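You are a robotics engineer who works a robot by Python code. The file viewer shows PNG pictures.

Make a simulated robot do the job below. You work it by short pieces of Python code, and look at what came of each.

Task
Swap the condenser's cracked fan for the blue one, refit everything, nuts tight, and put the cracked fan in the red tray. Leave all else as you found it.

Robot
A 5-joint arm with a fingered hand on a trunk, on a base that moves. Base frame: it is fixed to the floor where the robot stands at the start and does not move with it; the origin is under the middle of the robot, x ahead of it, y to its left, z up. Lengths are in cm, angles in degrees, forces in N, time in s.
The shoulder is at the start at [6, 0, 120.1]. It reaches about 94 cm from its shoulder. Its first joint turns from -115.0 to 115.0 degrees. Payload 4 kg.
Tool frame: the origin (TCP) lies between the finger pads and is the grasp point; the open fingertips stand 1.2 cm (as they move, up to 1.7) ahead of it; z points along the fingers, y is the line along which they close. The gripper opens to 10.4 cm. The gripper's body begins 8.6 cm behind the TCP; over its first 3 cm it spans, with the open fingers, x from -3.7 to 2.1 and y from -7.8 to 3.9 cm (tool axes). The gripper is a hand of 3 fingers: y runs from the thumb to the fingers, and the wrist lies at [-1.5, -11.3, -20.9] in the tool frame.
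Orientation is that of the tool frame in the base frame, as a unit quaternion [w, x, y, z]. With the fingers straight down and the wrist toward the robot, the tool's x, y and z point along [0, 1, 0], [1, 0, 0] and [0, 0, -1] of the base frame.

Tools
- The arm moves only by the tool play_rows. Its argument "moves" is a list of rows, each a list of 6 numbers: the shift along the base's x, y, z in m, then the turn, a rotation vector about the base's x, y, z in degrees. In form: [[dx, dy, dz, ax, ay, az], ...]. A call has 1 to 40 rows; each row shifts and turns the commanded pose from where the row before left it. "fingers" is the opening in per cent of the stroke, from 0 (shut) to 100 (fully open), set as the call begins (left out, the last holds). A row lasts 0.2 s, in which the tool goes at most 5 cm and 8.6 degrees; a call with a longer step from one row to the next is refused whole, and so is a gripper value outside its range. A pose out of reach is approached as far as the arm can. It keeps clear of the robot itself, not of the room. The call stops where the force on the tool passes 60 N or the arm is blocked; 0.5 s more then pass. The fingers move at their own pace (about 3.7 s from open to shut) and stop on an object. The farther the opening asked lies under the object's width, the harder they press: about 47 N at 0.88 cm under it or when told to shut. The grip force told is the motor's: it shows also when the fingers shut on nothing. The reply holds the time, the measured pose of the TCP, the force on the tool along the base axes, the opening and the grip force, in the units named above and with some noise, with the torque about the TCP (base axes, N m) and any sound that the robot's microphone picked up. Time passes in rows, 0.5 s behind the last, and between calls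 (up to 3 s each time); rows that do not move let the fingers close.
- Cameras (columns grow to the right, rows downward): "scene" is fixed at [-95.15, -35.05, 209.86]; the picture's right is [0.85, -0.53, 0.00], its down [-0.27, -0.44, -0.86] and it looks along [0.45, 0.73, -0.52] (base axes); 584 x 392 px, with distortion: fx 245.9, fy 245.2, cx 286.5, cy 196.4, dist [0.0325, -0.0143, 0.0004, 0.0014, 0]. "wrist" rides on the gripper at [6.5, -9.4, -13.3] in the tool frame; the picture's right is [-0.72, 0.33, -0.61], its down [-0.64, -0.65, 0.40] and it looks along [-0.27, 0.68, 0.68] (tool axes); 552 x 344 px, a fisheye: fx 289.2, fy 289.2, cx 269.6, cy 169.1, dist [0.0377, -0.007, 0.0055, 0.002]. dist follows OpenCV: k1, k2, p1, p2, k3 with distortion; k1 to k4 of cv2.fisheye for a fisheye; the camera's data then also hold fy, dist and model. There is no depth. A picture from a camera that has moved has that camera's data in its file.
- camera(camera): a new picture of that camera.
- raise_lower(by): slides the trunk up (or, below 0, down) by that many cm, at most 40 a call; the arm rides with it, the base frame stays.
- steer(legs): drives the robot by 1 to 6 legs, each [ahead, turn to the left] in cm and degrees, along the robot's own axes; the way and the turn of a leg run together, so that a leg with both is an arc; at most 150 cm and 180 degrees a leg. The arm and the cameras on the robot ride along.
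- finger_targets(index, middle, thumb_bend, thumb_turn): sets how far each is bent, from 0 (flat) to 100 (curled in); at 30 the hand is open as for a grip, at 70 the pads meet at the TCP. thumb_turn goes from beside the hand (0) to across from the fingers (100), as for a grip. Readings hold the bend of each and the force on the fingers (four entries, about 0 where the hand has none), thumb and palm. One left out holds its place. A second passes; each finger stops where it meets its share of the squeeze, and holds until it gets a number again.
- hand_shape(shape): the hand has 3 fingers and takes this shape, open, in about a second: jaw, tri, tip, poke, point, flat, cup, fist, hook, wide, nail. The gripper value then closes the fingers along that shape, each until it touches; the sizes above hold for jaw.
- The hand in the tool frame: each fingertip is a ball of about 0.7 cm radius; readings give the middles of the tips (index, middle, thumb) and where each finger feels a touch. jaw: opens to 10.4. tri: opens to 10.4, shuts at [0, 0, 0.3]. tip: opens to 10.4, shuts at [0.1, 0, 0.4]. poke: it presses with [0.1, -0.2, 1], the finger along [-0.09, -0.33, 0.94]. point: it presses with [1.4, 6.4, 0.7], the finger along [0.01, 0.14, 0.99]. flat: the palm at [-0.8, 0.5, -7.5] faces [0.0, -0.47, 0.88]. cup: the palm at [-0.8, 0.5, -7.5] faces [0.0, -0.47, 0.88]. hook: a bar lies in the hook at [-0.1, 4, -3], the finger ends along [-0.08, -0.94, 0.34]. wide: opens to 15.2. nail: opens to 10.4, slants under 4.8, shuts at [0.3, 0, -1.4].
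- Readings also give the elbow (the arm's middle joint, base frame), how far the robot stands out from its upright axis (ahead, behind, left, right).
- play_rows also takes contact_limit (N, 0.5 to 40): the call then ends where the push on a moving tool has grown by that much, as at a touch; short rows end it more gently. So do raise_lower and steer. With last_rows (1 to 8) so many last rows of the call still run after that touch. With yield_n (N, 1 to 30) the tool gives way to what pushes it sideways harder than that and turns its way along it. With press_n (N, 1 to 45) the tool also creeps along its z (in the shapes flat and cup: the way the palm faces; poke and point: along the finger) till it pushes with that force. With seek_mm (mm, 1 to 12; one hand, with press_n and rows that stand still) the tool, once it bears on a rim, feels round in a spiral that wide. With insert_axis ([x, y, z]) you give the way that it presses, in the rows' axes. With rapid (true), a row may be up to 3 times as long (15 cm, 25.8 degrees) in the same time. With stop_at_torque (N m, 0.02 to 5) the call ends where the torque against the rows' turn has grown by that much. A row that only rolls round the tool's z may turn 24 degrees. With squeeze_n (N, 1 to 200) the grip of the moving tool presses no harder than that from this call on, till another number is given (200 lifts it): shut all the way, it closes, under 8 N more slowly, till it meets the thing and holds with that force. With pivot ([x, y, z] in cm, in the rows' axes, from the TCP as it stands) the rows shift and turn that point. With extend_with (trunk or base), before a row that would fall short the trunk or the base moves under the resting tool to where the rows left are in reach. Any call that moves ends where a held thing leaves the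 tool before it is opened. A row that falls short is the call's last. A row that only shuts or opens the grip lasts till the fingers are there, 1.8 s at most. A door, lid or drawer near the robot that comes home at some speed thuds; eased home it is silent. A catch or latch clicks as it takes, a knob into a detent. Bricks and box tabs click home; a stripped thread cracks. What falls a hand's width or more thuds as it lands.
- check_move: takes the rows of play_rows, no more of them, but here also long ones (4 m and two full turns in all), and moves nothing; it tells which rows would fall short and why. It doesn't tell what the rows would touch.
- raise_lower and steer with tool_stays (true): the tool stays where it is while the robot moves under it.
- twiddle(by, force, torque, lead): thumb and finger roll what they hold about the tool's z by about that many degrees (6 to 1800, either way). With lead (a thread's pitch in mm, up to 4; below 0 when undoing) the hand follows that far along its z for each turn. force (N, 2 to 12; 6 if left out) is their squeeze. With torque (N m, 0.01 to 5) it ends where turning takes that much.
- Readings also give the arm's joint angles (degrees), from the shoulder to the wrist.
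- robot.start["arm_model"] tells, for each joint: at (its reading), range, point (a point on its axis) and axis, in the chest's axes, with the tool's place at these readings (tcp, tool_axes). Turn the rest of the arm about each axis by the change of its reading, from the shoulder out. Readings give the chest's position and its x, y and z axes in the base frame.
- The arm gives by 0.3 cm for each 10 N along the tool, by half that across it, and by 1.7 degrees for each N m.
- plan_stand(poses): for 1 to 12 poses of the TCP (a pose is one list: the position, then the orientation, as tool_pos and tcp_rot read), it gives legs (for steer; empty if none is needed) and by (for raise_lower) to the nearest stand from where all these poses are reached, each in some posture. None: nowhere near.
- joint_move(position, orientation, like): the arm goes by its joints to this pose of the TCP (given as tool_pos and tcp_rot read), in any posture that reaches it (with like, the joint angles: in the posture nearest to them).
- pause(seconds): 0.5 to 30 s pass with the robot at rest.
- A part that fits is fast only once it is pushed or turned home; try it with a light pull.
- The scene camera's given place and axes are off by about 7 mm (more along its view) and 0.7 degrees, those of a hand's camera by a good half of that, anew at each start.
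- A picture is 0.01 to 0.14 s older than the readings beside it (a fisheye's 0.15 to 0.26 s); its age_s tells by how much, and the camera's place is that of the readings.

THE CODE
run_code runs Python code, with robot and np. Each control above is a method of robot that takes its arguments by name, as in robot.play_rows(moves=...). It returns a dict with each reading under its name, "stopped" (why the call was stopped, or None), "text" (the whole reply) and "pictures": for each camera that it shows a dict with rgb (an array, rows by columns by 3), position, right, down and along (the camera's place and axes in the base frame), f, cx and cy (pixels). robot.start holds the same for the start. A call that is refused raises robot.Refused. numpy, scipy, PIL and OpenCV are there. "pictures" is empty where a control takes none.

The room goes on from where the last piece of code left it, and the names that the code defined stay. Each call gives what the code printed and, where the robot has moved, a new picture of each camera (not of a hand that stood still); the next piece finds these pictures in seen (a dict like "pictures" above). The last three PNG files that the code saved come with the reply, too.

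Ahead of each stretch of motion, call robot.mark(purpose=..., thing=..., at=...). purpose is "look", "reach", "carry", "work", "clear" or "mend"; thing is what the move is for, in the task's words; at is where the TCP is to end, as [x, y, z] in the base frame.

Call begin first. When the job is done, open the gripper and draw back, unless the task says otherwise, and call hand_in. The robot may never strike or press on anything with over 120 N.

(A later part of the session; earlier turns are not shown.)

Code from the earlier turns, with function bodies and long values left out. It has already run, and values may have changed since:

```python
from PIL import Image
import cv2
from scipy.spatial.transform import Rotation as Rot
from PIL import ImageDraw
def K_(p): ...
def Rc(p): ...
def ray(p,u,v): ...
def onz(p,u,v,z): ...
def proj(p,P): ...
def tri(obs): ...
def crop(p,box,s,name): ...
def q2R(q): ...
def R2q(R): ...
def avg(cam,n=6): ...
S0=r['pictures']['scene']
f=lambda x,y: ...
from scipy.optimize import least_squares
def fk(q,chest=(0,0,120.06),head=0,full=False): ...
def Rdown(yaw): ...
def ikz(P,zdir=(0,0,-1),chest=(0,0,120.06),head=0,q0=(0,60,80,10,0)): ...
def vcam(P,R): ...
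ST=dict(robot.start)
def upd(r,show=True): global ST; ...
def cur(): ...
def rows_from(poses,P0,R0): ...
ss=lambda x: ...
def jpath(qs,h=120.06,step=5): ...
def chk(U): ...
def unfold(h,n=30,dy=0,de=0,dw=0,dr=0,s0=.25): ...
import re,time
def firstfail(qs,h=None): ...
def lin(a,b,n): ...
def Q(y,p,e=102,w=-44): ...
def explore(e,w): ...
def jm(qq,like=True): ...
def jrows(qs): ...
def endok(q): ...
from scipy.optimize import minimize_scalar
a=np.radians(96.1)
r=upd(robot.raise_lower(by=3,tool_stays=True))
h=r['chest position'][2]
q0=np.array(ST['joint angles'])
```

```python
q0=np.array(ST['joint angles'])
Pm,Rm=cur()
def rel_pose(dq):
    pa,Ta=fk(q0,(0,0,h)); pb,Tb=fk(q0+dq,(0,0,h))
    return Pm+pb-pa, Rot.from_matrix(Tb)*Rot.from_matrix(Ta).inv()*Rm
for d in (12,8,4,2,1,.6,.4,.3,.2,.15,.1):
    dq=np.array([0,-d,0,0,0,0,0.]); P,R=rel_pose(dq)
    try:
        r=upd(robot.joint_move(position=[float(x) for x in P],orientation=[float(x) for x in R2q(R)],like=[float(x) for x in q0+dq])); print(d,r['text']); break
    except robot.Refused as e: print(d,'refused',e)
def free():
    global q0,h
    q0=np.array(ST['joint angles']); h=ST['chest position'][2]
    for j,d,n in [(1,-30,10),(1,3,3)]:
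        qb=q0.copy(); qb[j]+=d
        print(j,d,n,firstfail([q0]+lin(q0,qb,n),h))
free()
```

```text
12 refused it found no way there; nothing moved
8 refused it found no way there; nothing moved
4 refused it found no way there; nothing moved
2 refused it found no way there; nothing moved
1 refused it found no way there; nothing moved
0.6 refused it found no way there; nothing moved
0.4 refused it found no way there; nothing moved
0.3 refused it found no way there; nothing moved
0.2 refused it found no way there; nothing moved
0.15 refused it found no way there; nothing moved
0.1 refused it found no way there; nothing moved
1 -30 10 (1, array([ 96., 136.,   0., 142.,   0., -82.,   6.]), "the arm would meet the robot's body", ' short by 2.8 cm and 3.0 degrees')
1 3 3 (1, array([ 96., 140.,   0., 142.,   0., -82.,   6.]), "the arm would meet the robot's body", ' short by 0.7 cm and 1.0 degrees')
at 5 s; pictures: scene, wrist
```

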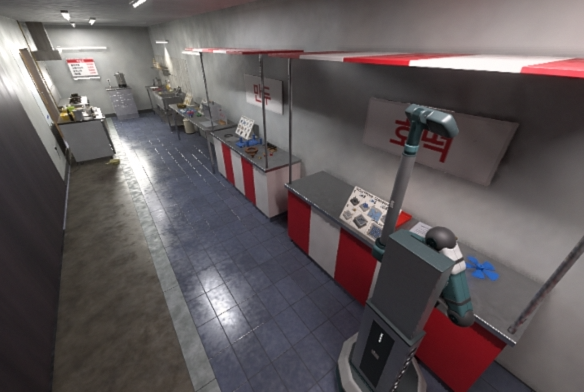

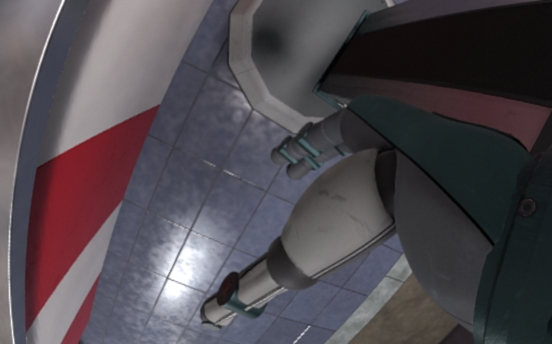

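```python
p0,_=fk(q0,(0,0,h))
cands=[]
for dp,rot in [(-25,15),(-30,18),(-35,20),(-45,24),(-55,25)]:
    mk=lambda e:q0+np.array([0,dp,0,e,0,rot-dp-e,0])
    m=minimize_scalar(lambda e:np.linalg.norm(fk(mk(e),(0,0,h))[0]-p0),bounds=(-20,2),method='bounded')
    cands.append(mk(m.x))
    print(dp,rot,mk(m.x),round(m.fun,2),robot.check_move(moves=jrows([q0,mk(m.x)]))['text'].split('\n')[0])
try: print(robot.check_move(moves=jrows([q0,cands[2]]),rapid=True)['text'])
except Exception as e: print(type(e),e)
```

```text
-25 15 [ 96.1 114.2   0.  144.    0.  -44.3   6.1] 6.53 would fall short: row 1 (row 1: the arm would meet the robot's body; short by 6.5 cm and 16.0 degrees; another posture of the arm reaches the last pose; with extend_with the robot looks for a place from which the rows are in reach)
-30 18 [ 96.1 109.2   0.  144.    0.  -36.3   6.1] 8.14 would fall short: row 1 (row 1: the arm would meet the robot's body; short by 8.1 cm and 18.0 degrees; another posture of the arm reaches the last pose; with extend_with the robot looks for a place from which the rows are in reach)
-35 20 [ 96.1 104.2   0.  144.    0.  -29.3   6.1] 10.1 would fall short: row 1 (row 1: the arm would meet the robot's body; short by 10.1 cm and 20.0 degrees; another posture of the arm reaches the last pose; with extend_with the robot looks for a place from which the rows are in reach)
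-45 24 [ 96.1  94.2   0.  144.    0.  -15.3   6.1] 14.22 would fall short: row 1 (row 1: the arm would meet the robot's body; short by 14.2 cm and 24.0 degrees; another posture of the arm reaches the last pose; with extend_with the robot looks for a place from which the rows are in reach)
-55 25 [ 96.1  84.2   0.  144.    0.   -4.3   6.1] 19.03 would fall short: row 1 (row 1: the arm would meet the robot's body; short by 19.0 cm and 25.0 degrees; another posture of the arm reaches the last pose; with extend_with the robot looks for a place from which the rows are in reach)
would fall short: row 1 (row 1: the arm would meet the robot's body; short by 10.1 cm and 20.0 degrees; another posture of the arm reaches the last pose; with extend_with the robot looks for a place from which the rows are in reach)
fingertips at the last pose, as now bent (base frame): [[9.7, 15.5, 84.5], [8.0, 15.9, 84.5], [10.4, 18.2, 95.8]]
at 5 s; pictures: scene, wrist
```

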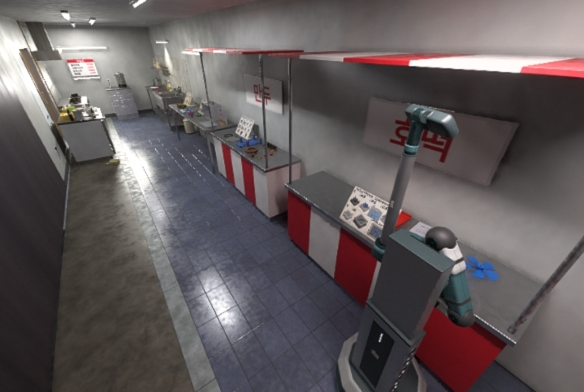

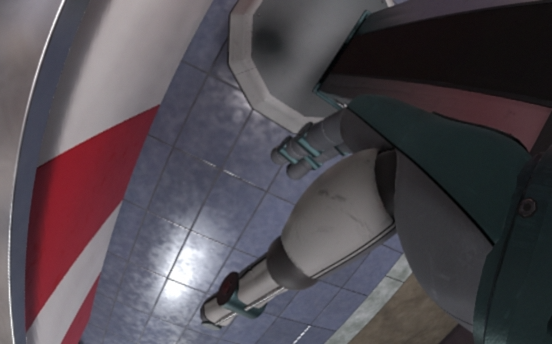

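```python
def isfree():
    global q0,h
    q0=np.array(ST['joint angles']); h=ST['chest position'][2]
    qb=q0.copy(); qb[1]-=30
    r=firstfail([q0]+lin(q0,qb,10),h); print('  check',r); return r is None or r[0]>2
def tail(r): print('  ',[l for l in r['text'].split('\n') if not l.split(':')[0] in ('t','tool_pos','tcp_rot','ft_force','wrist_torque','finger_gap','grasp_force','shape','bend','finger forces','fingertips','elbow','trunk travel left (down, up)','robot x, y, heading','stands out','chest position','chest axes',"joints allow a turn about the tool's z of")])
qs=[q0]
for d in (.1,.05,.02,.01,.004,.001): qs.append(qs[-1]-np.array([0,d,0,0,0,0,0]))
r=upd(robot.play_rows(moves=jrows(qs),contact_limit=0.5)); tail(r)
if not isfree():
    r=upd(robot.raise_lower(by=-3)); tail(r); isfree()
```

```text
t 6.6 pos [10.83, 26.62, 88.94] F [-0.2, 0.3, 1.0] T [-0.01, 0.01, 0.01] gap 10.37 g 0.0 stop None
   ['mean force: [0.04, 0.34, 0.23]', 'joint angles: [96.1, 139.2, 0.0, 142.0, 0.0, -82.3, 6.1]']
  check (1, array([ 96., 136.,   0., 142.,   0., -82.,   6.]), "the arm would meet the robot's body", ' short by 2.8 cm and 3.0 degrees')
t 7.2 pos [10.83, 26.62, 88.94] F [0.3, 0.4, 0.4] T [0.01, -0.03, -0.03] gap 10.37 g 0.0 stop the arm was blocked (arm near the robot's body); the commanded pose is now the measured one
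   ['joint angles: [96.1, 139.2, 0.0, 142.0, 0.0, -82.3, 6.1]', 'stops so far: 1', "stopped: the arm was blocked (arm near the robot's body); the commanded pose is now the measured one"]
  check None
at 7 s; pictures: scene, wrist
```

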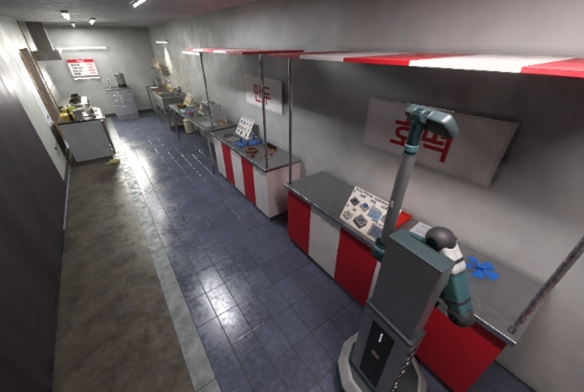

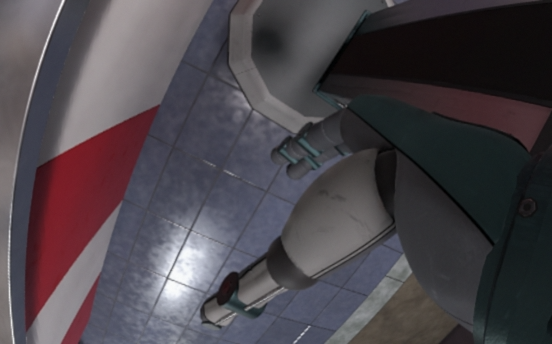

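```python
print(h,q0)
q1,R1,e=ikz(np.array((46,4,116)),chest=(0,0,h))
U=unfold(h,n=32)
t=chk(U); print(t)
if 'every row' in t:
    robot.mark(purpose='reach',thing='condenser cover nut',at=[46,4,116])
    r=upd(robot.play_rows(moves=rows_from(U[1:],*U[0]))); tail(r)
```

```text
134.94 [ 96.1 139.2   0.  142.    0.  -82.3   6.1]
every row is in reach
t 14.0 pos [45.92, 4.13, 116.21] F [0.7, 0.1, 0.2] T [0.06, 0.02, 0.01] gap 10.37 g 0.0 stop None
   ['joint angles: [-3.7, 11.4, 0.0, 143.6, 0.0, -12.1, -0.1]', 'stops so far: 1']
at 14 s; pictures: scene, wrist
```

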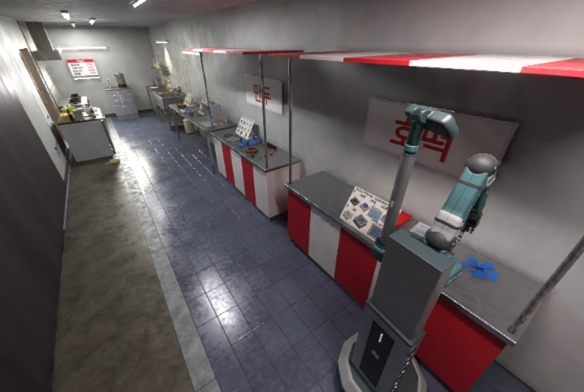

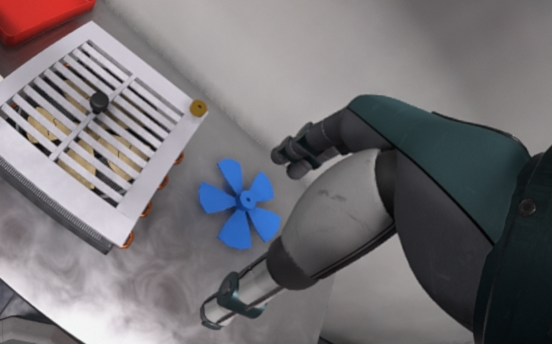

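```python
A=avg('wrist',8)
crop(A,(0,0,300,280),4,'a.png')
print({k:v for k,v in A.items() if k!='rgb'})
for nm,a,b in [('fan',(247,200),(842,547)),('nut far',(199,107),(741,432)),('knob',(99,100),(643,424)),('corner BL',(92,20),(600,367)),('corner BR',(209,109),(752,433)),('corner FR',(121,247),(695,513))]:
    print(nm,tri([(A,*a),(S0,*f(*b))]))
```

```text
{'position': array([ 35.91,  10.03, 129.37]), 'right': array([ 0.37, -0.7 ,  0.61]), 'down': array([-0.61, -0.68, -0.41]), 'along': array([ 0.7 , -0.22, -0.68]), 'f': 289.2, 'cx': 269.6, 'cy': 169.1, 'fy': 289.2, 'dist': array([ 0.04, -0.01,  0.01,  0.  ]), 'model': 'fisheye', 'age_s': 0.206}
fan (array([68.75, -3.35, 88.99]), [array([ 4.8, -1. ]), array([-1.7,  0.4])])
nut far (array([ 61.35,  13.08, 104.5 ]), [array([4.9, 0.5]), array([-1.2,  0. ])])
knob (array([ 52.64,  22.26, 102.92]), [array([-3.1, -3.7]), array([0.7, 0.6])])
corner BL (array([ 63.86,  36.46, 100.01]), [array([-0.4, -8.7]), array([0.5, 1.8])])
corner BR (array([ 62.65,  12.09, 104.32]), [array([ 5.4, -0. ]), array([-1.3,  0.1])])
corner FR (array([44.08,  8.84, 99.52]), [array([4.4, 1.4]), array([-0.9, -0.3])])
at 14 s; pictures: a.png
```

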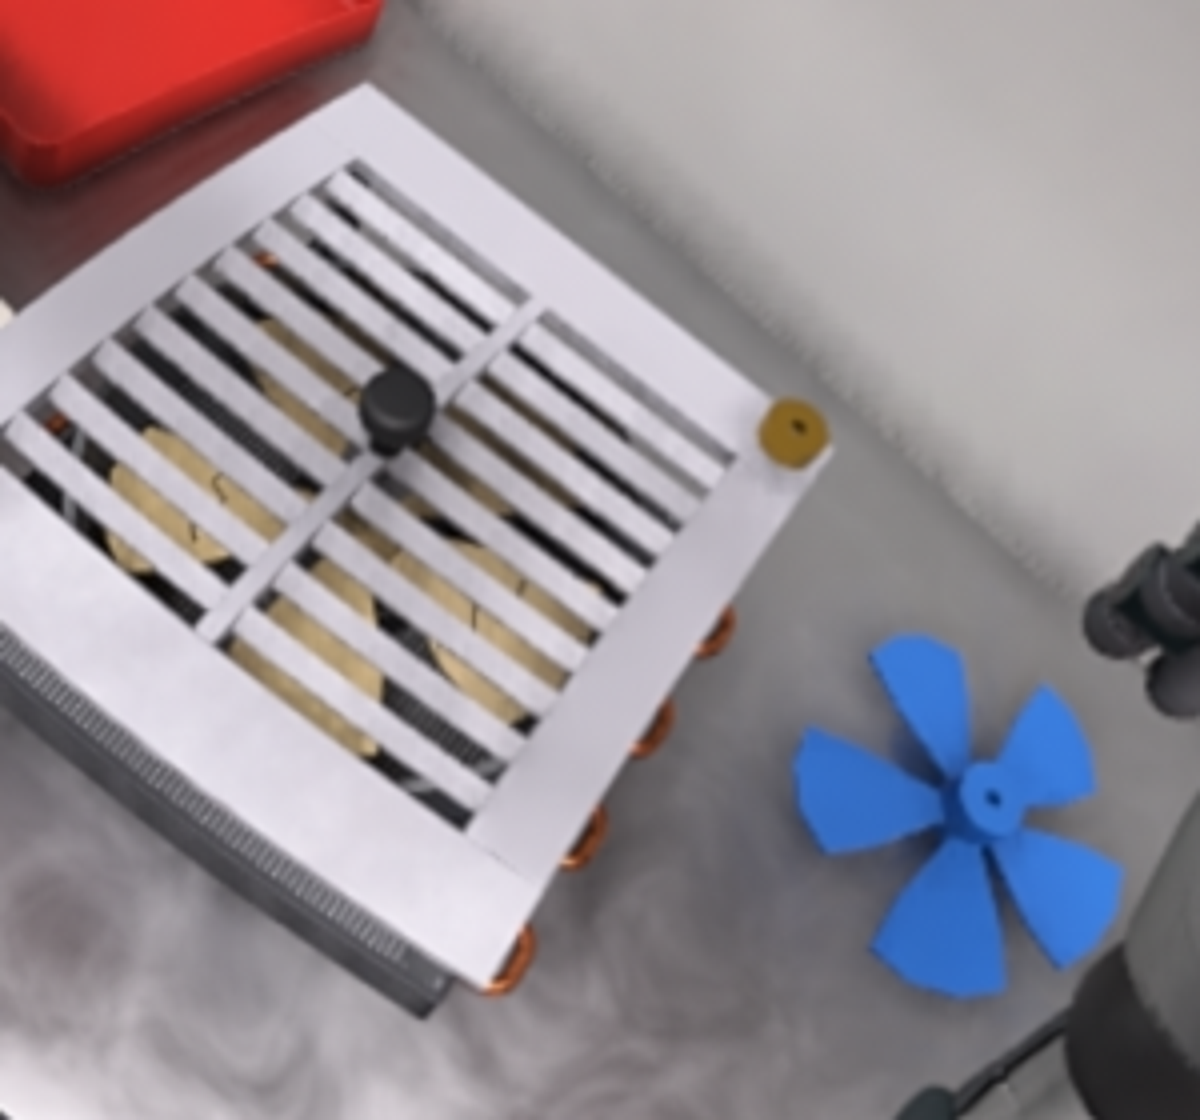

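```python
def shoulder():
    x,y,hd=ST['robot x, y, heading']; a=np.radians(hd)
    return np.array([x+6*np.cos(a),y+6*np.sin(a)])
def yaw_at(P):
    d=np.array(P[:2])-shoulder(); return np.degrees(np.arctan2(d[1],d[0])-np.arcsin(1.5/np.linalg.norm(d)))
def Rat(P): return Rdown(yaw_at(P))
def smooth(pts,rad=3):
    pts=[np.array(p,float) for p in pts]; out=[pts[0]]
    for a,b,c in zip(pts[:-2],pts[1:-1],pts[2:]):
        la=np.linalg.norm(a-b);lc=np.linalg.norm(c-b)
        p=b+(a-b)/la*min(rad,la*.5); q=b+(c-b)/lc*min(rad,lc*.5)
        out+=[(1-t)**2*p+2*t*(1-t)*b+t*t*q for t in np.linspace(0,1,9)]
    return np.array(out+[pts[-1]])
def plan(wps,v=3.0,v0=1.0,v1=0.8,rad=3,acc=0.8):
    P0,R0=cur(); C=smooth([P0]+list(wps),rad)
    s=np.r_[0,np.cumsum(np.linalg.norm(np.diff(C,axis=0),axis=1))]; L=s[-1]
    g=np.linspace(0,L,400); vel=np.minimum(v,np.minimum(np.sqrt(v0**2+2*acc*g),np.sqrt(v1**2+2*acc*(L-g))))
    tt=np.r_[0,np.cumsum(np.diff(g)/vel[1:])]; n=max(1,int(np.ceil(tt[-1])))
    sv=np.interp(np.linspace(0,tt[-1],n+1)[1:],tt,g)
    Ps=np.array([np.interp(sv,s,C[:,k]) for k in range(3)]).T
    return rows_from([(P,Rat(P)) for P in Ps],P0,R0)
def go(*wps,v=3.0,v0=1.0,v1=0.8,rad=3,acc=0.8,still=0,**kw):
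    rows=plan(wps,v,v0,v1,rad,acc)+[[0]*6]*still
    r=upd(robot.play_rows(moves=rows,**kw)); tail(r); return r
board=[(37,48,83),(36,90,83),(51,90,110),(51,47,110)]
for P in [(41,22,116),(34,30,116),(28,35,116),(22,38,116)]:
    print(P,round(yaw_at(P)),proj(vcam(P,Rat(P)),board+[(47,35,97),(73,16,97),(60,26,100),(55,47,84)]).round().tolist())
robot.mark(purpose='reach',thing='near grille nut',at=[41,22,116])
go((45,13,116),(41,22,116),rad=6)
B=avg('wrist',8); crop(B,(0,0,552,344),2.4,'a.png')
```

```text
(41, 22, 116) 30 [[56.0, 137.0], [28.0, -15.0], [125.0, -115.0], [194.0, 15.0], [160.0, 155.0], [330.0, 215.0], [271.0, 181.0], [151.0, 121.0]]
(34, 30, 116) 45 [[134.0, 170.0], [122.0, 12.0], [231.0, -59.0], [297.0, 95.0], [242.0, 214.0], [373.0, 287.0], [333.0, 252.0], [224.0, 172.0]]
(28, 35, 116) 56 [[184.0, 205.0], [183.0, 44.0], [298.0, -8.0], [355.0, 160.0], [288.0, 264.0], [394.0, 342.0], [364.0, 307.0], [266.0, 216.0]]
(22, 38, 116) 65 [[222.0, 237.0], [231.0, 78.0], [347.0, 42.0], [393.0, 214.0], [319.0, 305.0], [405.0, 386.0], [383.0, 350.0], [297.0, 255.0]]
t 16.3 pos [41.03, 21.86, 115.89] F [-0.4, -0.1, -0.1] T [-0.02, -0.03, 0.0] gap 10.37 g 0.0 stop None
   ['joint angles: [-29.8, 13.1, 0.0, 141.4, 0.0, -11.1, 0.0]', 'stops so far: 1']
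at 16 s; pictures: scene, wrist, a.png
```

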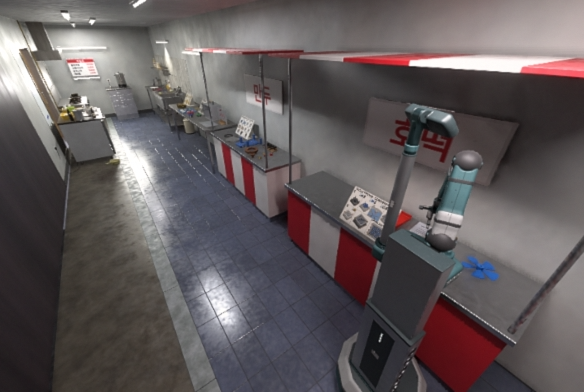

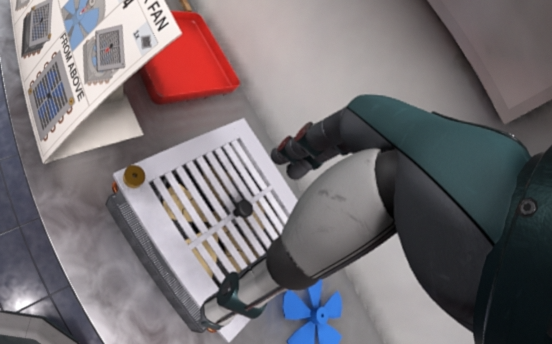

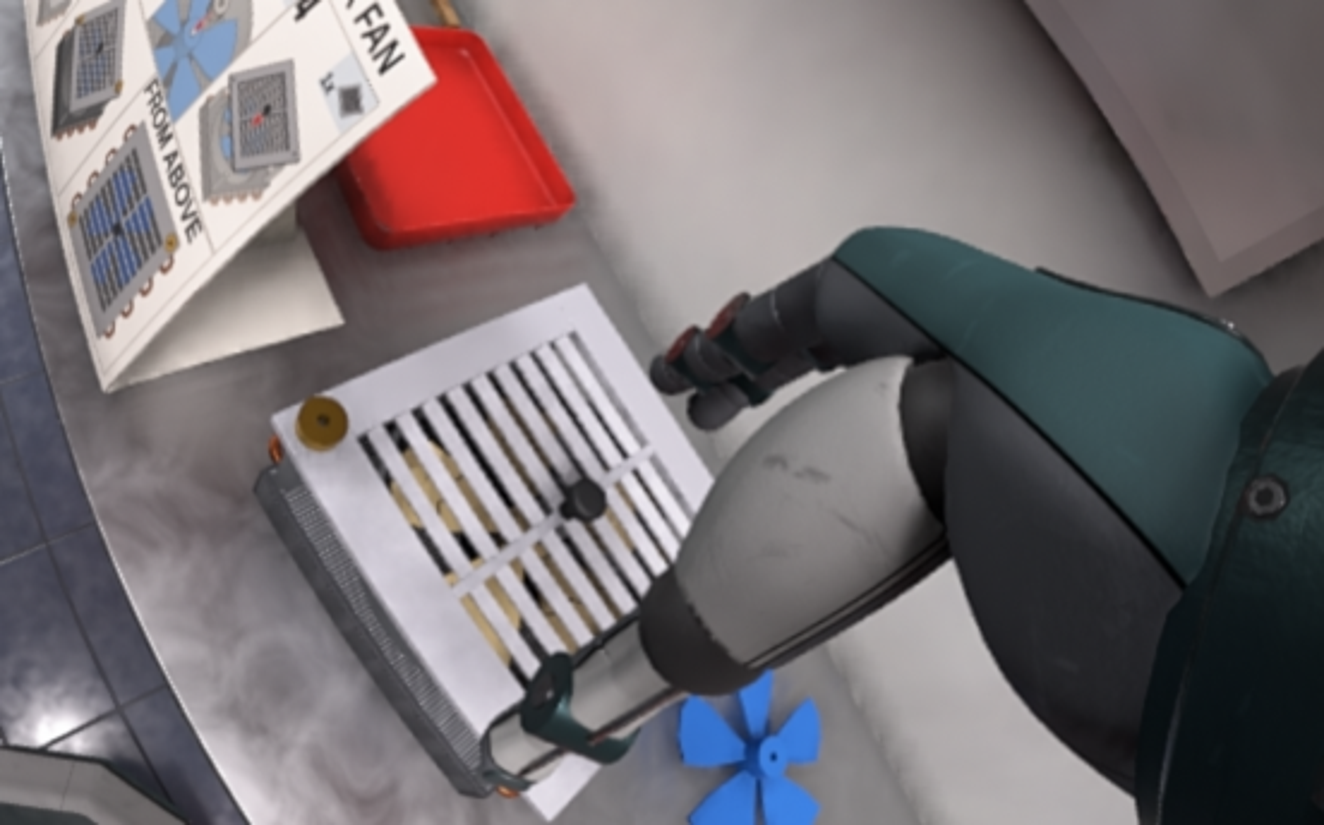

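```python
g=lambda x,y,s=2.4,x0=0,y0=0:(x0+x/s-.5,y0+y/s-.5)
for nm,a,b in [('fan',(993,798),(774,757)),('knob',(397,400),(587,497)),('corner BL',(367,82),(585,283)),('corner FR',(487,990),(550,820))]:
    print(nm,tri([(A,*g(*a,4)),(B,*g(*b))]))
robot.mark(purpose='look',thing='assembly sheet of the condenser fan',at=[28,35,116])
go((35.5,29.5,116),(28,35,116),rad=6)
C=avg('wrist',8); crop(C,(100,0,400,344),3.2,'a.png')
```

```text
fan (array([71.17, -4.27, 84.19]), [array([-1.3,  2.7]), array([ 1.9, -2. ])])
knob (array([56.14, 24.3 , 96.57]), [array([-1.4,  3. ]), array([ 2.1, -2.1])])
corner BL (array([67.05, 39.14, 94.43]), [array([-1.4,  2.5]), array([ 1.9, -1.7])])
corner FR (array([45.17,  8.97, 93.56]), [array([-0.8,  2.7]), array([ 1.4, -2. ])])
t 18.5 pos [28.34, 35.13, 115.84] F [0.3, 0.8, -0.6] T [0.01, 0.02, -0.02] gap 10.37 g 0.1 stop None
   ['joint angles: [-55.5, 13.5, 0.0, 141.1, 0.0, -11.7, -0.4]', 'stops so far: 1']
at 18 s; pictures: scene, wrist, a.png
```

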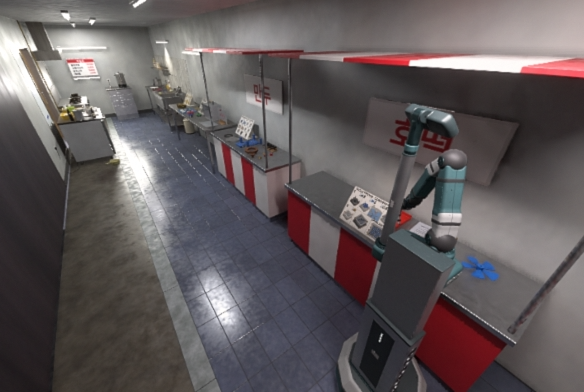

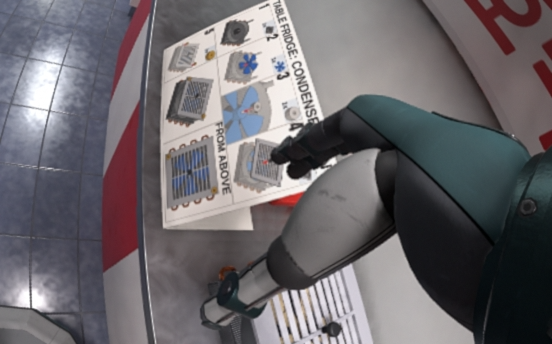

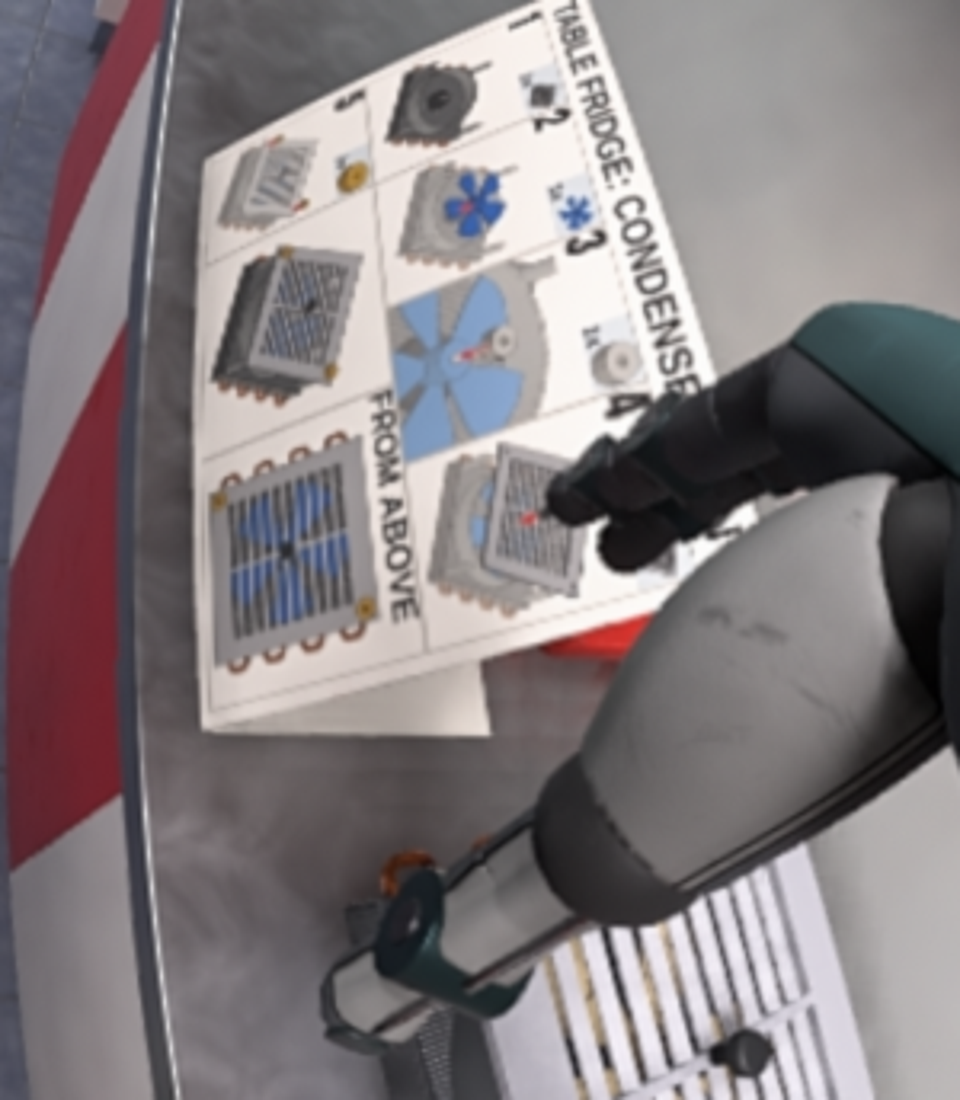

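```python
def sheet(items,name,half=12,s=12,cols=4):
    W=2*half*s+s
    rows=(len(items)+cols-1)//cols
    im=Image.new('RGB',(cols*(W+4),rows*(W+4)))
    for i,(lab,p,u,v) in enumerate(items):
        M=np.array([[1/s,0,u-(W-1)/2/s],[0,1/s,v-(W-1)/2/s]])
        t=Image.fromarray(cv2.warpAffine(p['rgb'],M,(W,W),flags=cv2.INTER_CUBIC|cv2.WARP_INVERSE_MAP))
        d=ImageDraw.Draw(t);c=(W-1)/2
        for a,b in((-20,-5),(5,20)): d.line((c+a,c,c+b,c),fill='lime'); d.line((c,c+a,c,c+b),fill='lime')
        d.text((2,2),'%s %.1f %.1f'%(lab,u,v),fill='cyan')
        im.paste(t,((i%cols)*(W+4),(i//cols)*(W+4)))
    im.save(name)
V={'A':A,'B':B,'C':C}
gA=lambda x,y:g(x,y,4); gC=lambda x,y:g(x,y,3.2,100,0)
OBS={'fan':{'A':gA(993,798),'B':g(774,757)},
'knob':{'A':gA(397,400),'B':g(587,497),'C':gC(750,1052)},
'BL':{'A':gA(367,82),'B':g(585,283)},
'FR':{'A':gA(487,990),'B':g(550,820)},
'iBL':{'A':gA(355,157),'B':g(575,331),'C':gC(777,885)},
'bc':{'B':g(105,393),'C':gC(203,732)},
'foot':{'B':g(345,323),'C':gC(491,736)},
'p1':{'B':g(172,242),'C':gC(366,608)},
'p2':{'B':g(73,219),'C':gC(218,501)},
}
sheet([(k+v,V[v],*uv) for k,o in OBS.items() for v,uv in o.items()],'a.png',half=10,s=12,cols=5)
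```

```text
at 18 s; pictures: a.png
```

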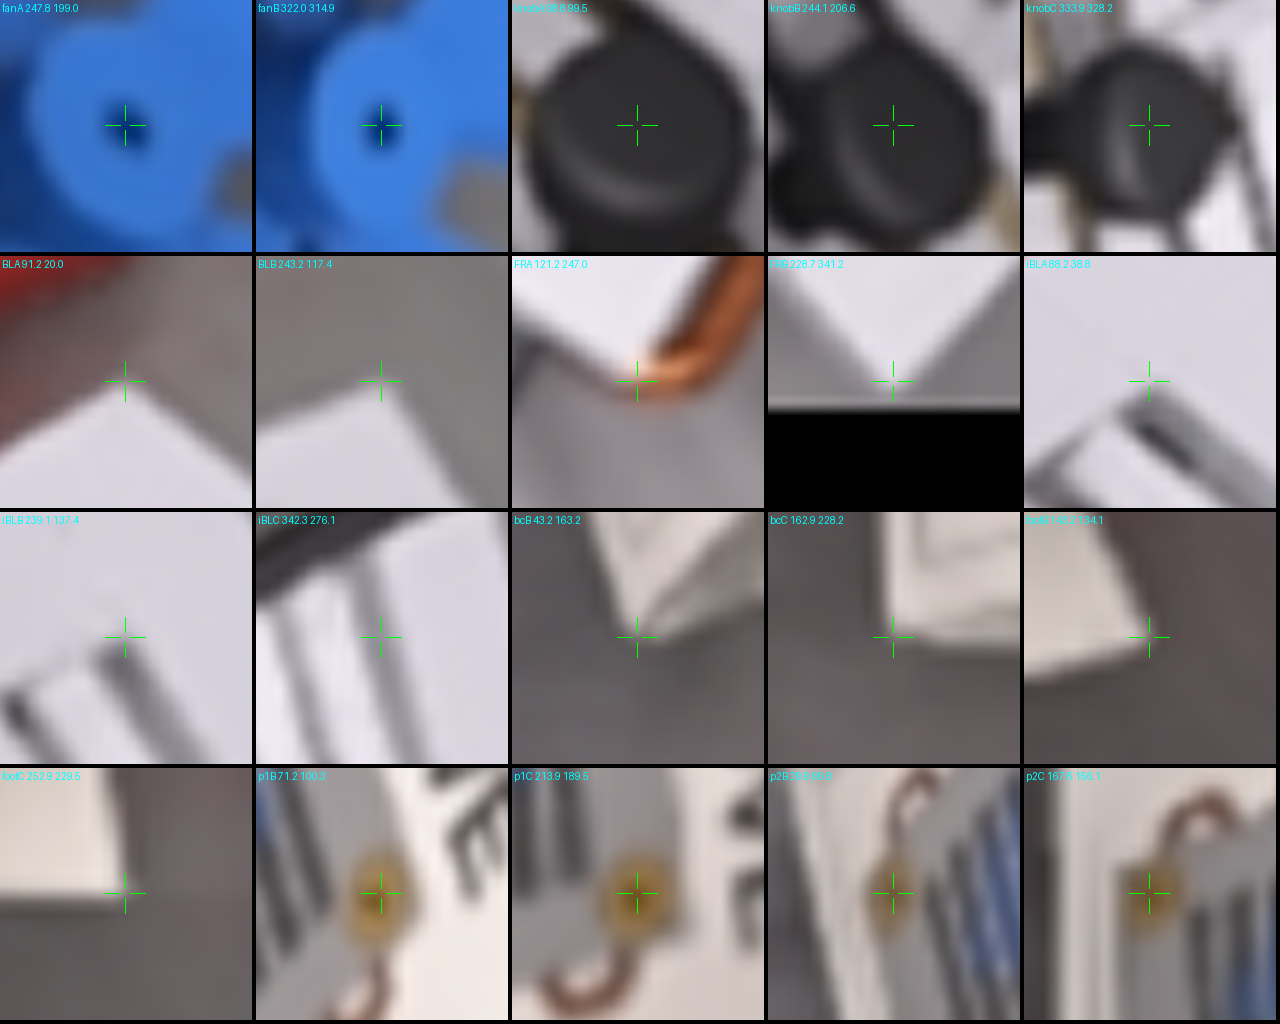

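```python
def nudge(k,v,du,dv): u,w=OBS[k][v]; OBS[k][v]=(u+du,w+dv)
del OBS['iBL']['C']
nudge('fan','A',.1,.1);nudge('knob','A',.5,-1.0);nudge('knob','B',1.3,0);nudge('knob','C',1.5,.3)
nudge('FR','A',0,.3);nudge('FR','B',0,1.0);nudge('iBL','A',0,.3);nudge('iBL','B',-.2,.3);nudge('bc','C',-.3,.2);nudge('foot','C',.2,.4);nudge('foot','B',.3,.2);nudge('bc','B',0,.4)
nudge('p1','B',-.4,.6);nudge('p1','C',0,.3);nudge('p2','B',-.2,.2);nudge('p2','C',0,.2)
def corr(p,m,d=np.zeros(6)):
    M=Rot.from_matrix(Rc(p)).as_matrix()
    pos=np.array(p['position'])+M@m[:3]+d[:3]
    M=Rot.from_rotvec(d[3:],degrees=True).as_matrix()@M@Rot.from_rotvec(m[3:],degrees=True).as_matrix()
    q=dict(p); q.update(position=pos,right=M[:,0],down=M[:,1],along=M[:,2]); return q
def BA(OBS,extra=None,sp=.08,sr=.12,verbose=True):
    ks=[k for k in OBS if len(OBS[k])>1]; vs=sorted({v for k in ks for v in OBS[k]})
    X0=[tri([(V[v],*uv) for v,uv in OBS[k].items()])[0] for k in ks]
    def un(x): return x[:6],dict(zip(vs,x[6:6+6*len(vs)].reshape(-1,6))),dict(zip(ks,x[6+6*len(vs):].reshape(-1,3)))
    def fn(x):
        m,D,X=un(x); cams={v:corr(V[v],m,D[v]) for v in vs}
        r=[m/.35]+[D[v]/np.r_[[sp]*3,[sr]*3] for v in vs]
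        for v in vs:
            kk=[k for k in ks if v in OBS[k]]
            r.append(((proj(cams[v],[X[k] for k in kk])-[OBS[k][v] for k in kk])/.35).ravel())
        if extra: r.append(np.array(extra(m,X)))
        return np.concatenate(r)
    s=least_squares(fn,np.r_[np.zeros(6+6*len(vs)),np.ravel(X0)])
    m,D,X=un(s.x); cams={v:corr(V[v],m,D[v]) for v in vs}
    sd=un(np.sqrt(np.diag(np.linalg.inv(s.jac.T@s.jac))))
    print('mount',m,'+-',sd[0],'cost',round(s.cost,1))
    if verbose:
        for v in vs: print(v,D[v])
        for k in ks: print(k,X[k],'+-',sd[2][k],{v:(proj(cams[v],X[k])[0]-uv).round(1).tolist() for v,uv in OBS[k].items()})
    return m,cams,X
MNT,CAM,X=BA(OBS,lambda m,X:[(X['BL'][2]-X['FR'][2])/.05,(X['BL'][2]-X['iBL'][2])/.05,(X['bc'][2]-X['foot'][2])/.1])
```

```text
mount [ 0.34  0.24  0.15 -0.21  0.27 -0.71] +- [0.29 0.32 0.34 0.29 0.25 0.25] cost 8.8
A [-0.04  0.01 -0.06 -0.01  0.15 -0.05]
B [ 0.05 -0.03  0.08 -0.05 -0.17 -0.  ]
C [-0.01  0.03 -0.02  0.03  0.03  0.08]
fan [70.62 -4.67 85.55] +- [1.14 0.53 1.03] {'A': [-0.1, 0.3], 'B': [0.2, -0.2]}
knob [55.87 23.34 97.44] +- [0.67 0.39 0.57] {'A': [-0.1, -0.0], 'B': [0.1, 0.1], 'C': [-0.1, -0.1]}
BL [66.65 38.07 94.75] +- [0.91 0.62 0.63] {'A': [-0.0, -0.1], 'B': [0.0, 0.1]}
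FR [45.02  8.27 94.74] +- [0.51 0.27 0.63] {'A': [-0.0, -0.1], 'B': [-0.0, 0.2]}
iBL [63.41 34.5  94.76] +- [0.84 0.56 0.63] {'A': [0.1, 0.2], 'B': [-0.0, -0.2]}
bc [34.02 42.99 82.24] +- [0.45 0.58 0.78] {'B': [-0.1, -0.1], 'C': [0.0, 0.1]}
foot [53.35 44.04 82.25] +- [0.72 0.64 0.78] {'B': [0.1, 0.2], 'C': [-0.0, -0.2]}
p1 [39.17 47.4  91.79] +- [0.5  0.63 0.65] {'B': [0.0, -0.0], 'C': [-0.0, 0.0]}
p2 [34.21 56.16 83.79] +- [0.5  0.79 0.82] {'B': [0.0, -0.0], 'C': [-0.0, 0.0]}
at 18 s; pictures: none, as the robot has not moved
```

```python
def ortho(p,z,x0,x1,y0,y1,s=8,grid=10):
    xs=np.arange(x1,x0,-1/s); ys=np.arange(y1,y0,-1/s)
    G=np.stack(np.meshgrid(xs,ys,indexing='ij'),-1).reshape(-1,2); P=np.c_[G,np.full(len(G),z)]
    uv=proj(p,P); uv[(P-p['position'])@p['along']<=0]=-10
    uv=uv.reshape(len(xs),len(ys),2).astype(np.float32)
    im=Image.fromarray(cv2.remap(p['rgb'],uv[...,0],uv[...,1],cv2.INTER_CUBIC)); d=ImageDraw.Draw(im,'RGBA')
    if grid:
        for x in np.arange(np.ceil(x0/grid)*grid,x1,grid): d.line((0,(x1-x)*s,im.width,(x1-x)*s),fill=(0,255,0,70)); d.text((2,(x1-x)*s),'%g'%x,fill='cyan')
        for y in np.arange(np.ceil(y0/grid)*grid,y1,grid): d.line(((y1-y)*s,0,(y1-y)*s,im.height),fill=(0,255,0,70)); d.text(((y1-y)*s+2,2),'%g'%y,fill='cyan')
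    return im
def cat(ims,name,vert=False):
    if vert:
        o=Image.new('RGB',(max(i.width for i in ims),sum(i.height for i in ims)));y=0
        for i in ims: o.paste(i,(0,y)); y+=i.height
    else:
        o=Image.new('RGB',(sum(i.width for i in ims),max(i.height for i in ims)));x=0
        for i in ims: o.paste(i,(x,0)); x+=i.width
    o.save(name)
cat([ortho(p,82.3,25,100,-50,100,s=7) for p in (CAM['A'],CAM['B'])],'a.png',True)
cat([ortho(p,82.3,25,100,-50,100,s=7) for p in (S0,CAM['C'])],'b.png',True)
for z in (95.5,96,96.5): print(onz(CAM['B'],*g(323,420),z),onz(CAM['A'],*gA(798,426),z))
print('FL',onz(CAM['B'],*g(270,416),94.75),'BR',onz(CAM['A'],*gA(836,443),94.75))
o,d=ray(CAM['B'],*g(437,80)); print('board top',o+d*(43.7-o[1])/d[1])
print('tray',[onz(CAM['B'],*g(*a),85) for a in [(577,205),(375,236),(475,27)]])
```

```text
[43.33 32.87 95.5 ] [69.59 14.11 95.5 ]
[43.13 32.71 96.  ] [69.1  14.04 96.  ]
[42.93 32.56 96.5 ] [68.6  13.97 96.5 ]
FL [40.89 34.11 94.75] BR [71.22 12.61 94.75]
board top [ 48.81  43.7  108.86]
tray [array([81.31, 51.53, 85.  ]), array([57.29, 50.06, 85.  ]), array([79.99, 78.02, 85.  ])]
at 18 s; pictures: a.png, b.png
```

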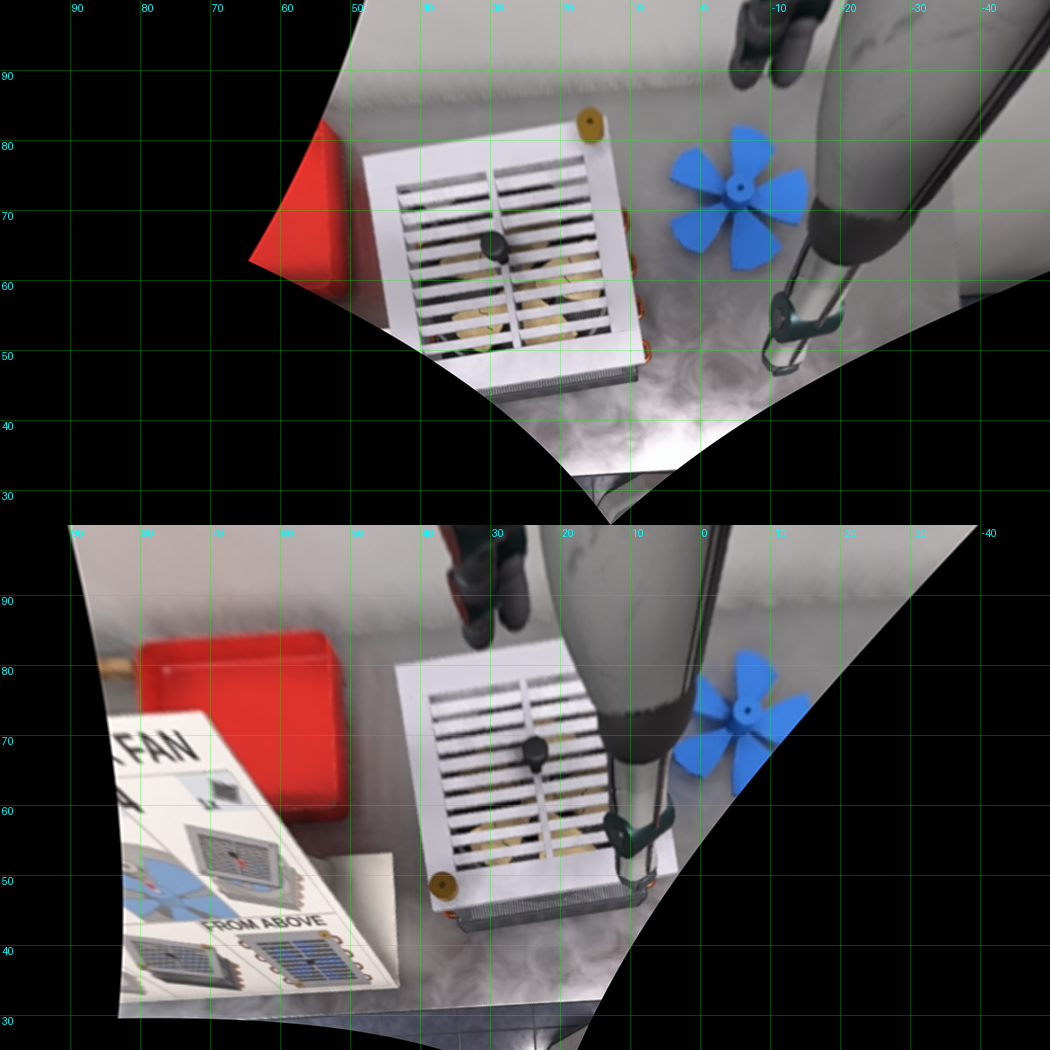

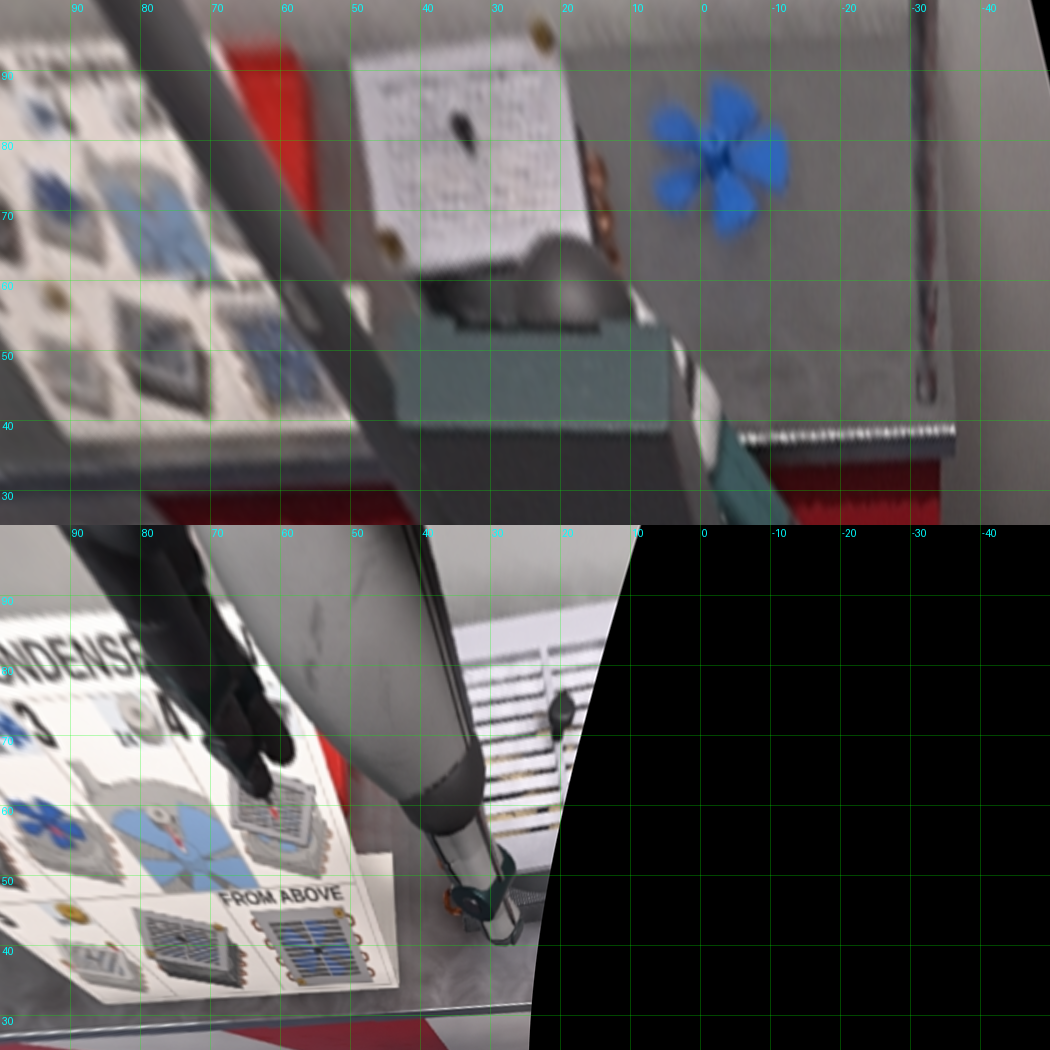

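```python
robot.mark(purpose='reach',thing='near grille nut',at=[43.1,32.7,96])
r=upd(robot.hand_shape(shape='tip')); print(r['fingertips'],r['bend'])
r=go((40,32.5,107),(43.1,32.7,101.5),fingers=48,v=2.2,rad=5); print(r['fingertips'],r['bend'])
def snap(name,n=8):
    p=avg('wrist',n); p['tcp']=np.array(ST['tool_pos']); p['R']=q2R(ST['tcp_rot']); p['tips']=np.array(ST['fingertips']); V[name]=p; return p
D=snap('D'); crop(D,(100,60,420,344),4,'a.png')
```

```text
t 19.4 pos [28.3, 35.16, 115.84] F [0.3, -0.3, -0.2] T [0.01, -0.01, -0.02] gap 9.77 g 0.0 stop None
[[0.07, 5.72, 0.17], [-0.87, -0.35, -4.33], [-0.02, -5.89, 0.17]] [31.0, 90.0, 30.0, 97.0]
t 22.1 pos [42.75, 32.44, 101.56] F [-0.1, 0.6, -0.2] T [0.01, 0.03, -0.01] gap 4.95 g 0.2 stop None
   ['joint angles: [-39.7, 45.1, 0.0, 122.7, 0.0, -24.4, 0.3]', 'stops so far: 1']
[[-0.03, 3.16, 0.37], [-0.87, -0.42, -4.74], [-0.03, -3.34, 0.35]] [51.0, 93.0, 51.0, 100.0]
at 22 s; pictures: scene, wrist, a.png
```

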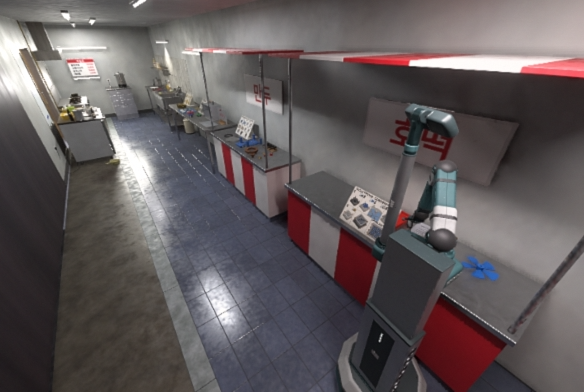

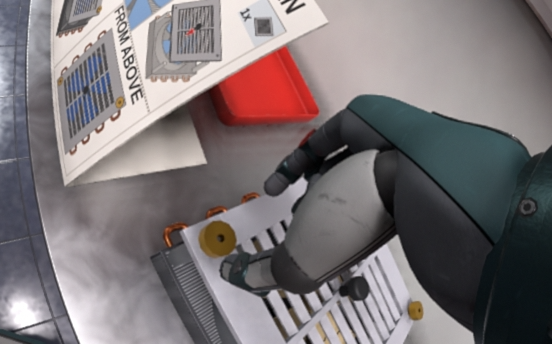

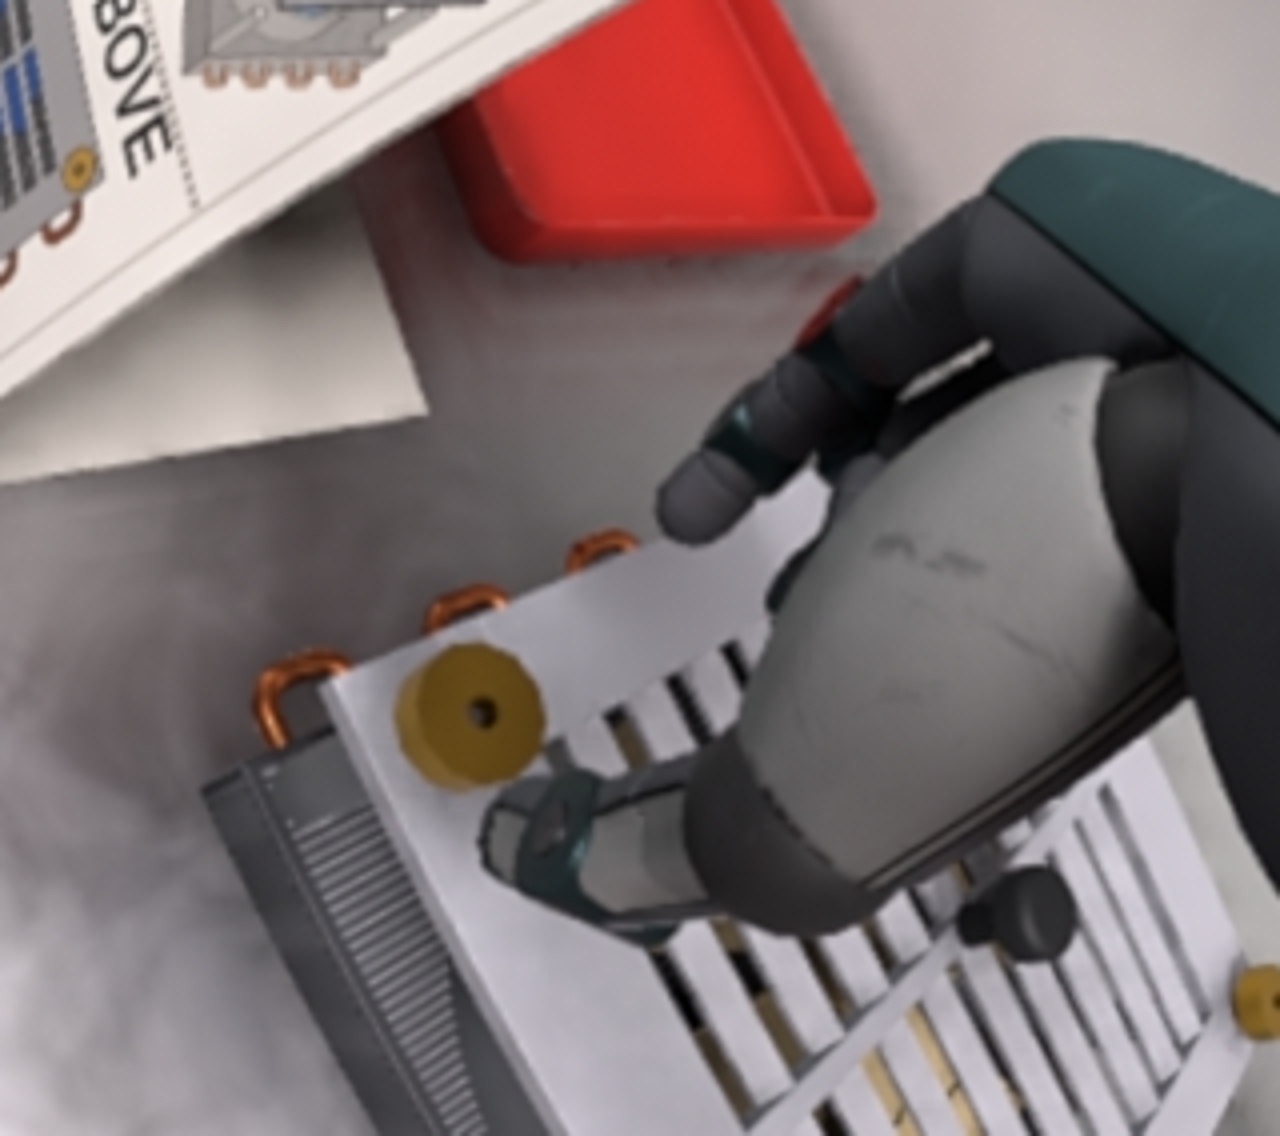

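```python
gD=lambda x,y:g(x,y,4,100,60)
OBS['n1']={'B':g(323,420),'D':gD(482,713)}
OBS['n2']={'A':gA(798,426),'D':gD(1280,1002)}
OBS['FL']={'B':g(271,416),'D':gD(333,680)}
OBS['foot']['D']=gD(429,414); OBS['p1']['D']=gD(80,169); OBS['knob']['D']=gD(1047,912); OBS['bc']['D']=(64.5,185.5)
OBS['bt']={'B':g(437,80),'D':(328,22)}
tipw=D['tcp']+D['R'].apply(D['tips'])
it=[(k+v,V[v],*uv) for k,o in OBS.items() for v,uv in o.items() if v=='D' or k in('n1','n2','FL','bt')]
it+=[('tip nominal',D,*proj(D,tipw[0])[0]),('tip corr',D,*proj(corr(D,MNT),tipw[0])[0]),('thumb nom',D,*proj(D,tipw[2])[0])]
sheet(it,'a.png',half=14,s=9,cols=5)
print(robot.check_move(moves=[[0]*6])['text'],tipw)
```

```text
every row is in reach
fingertips at the last pose, as now bent (base frame): [[45.4, 34.6, 101.2], [43.2, 31.6, 106.3], [40.3, 30.5, 101.3]] [[ 45.2   34.43 101.17]
 [ 43.01  31.51 106.3 ]
 [ 40.19  30.29 101.23]]
at 22 s; pictures: scene, wrist, a.png
```

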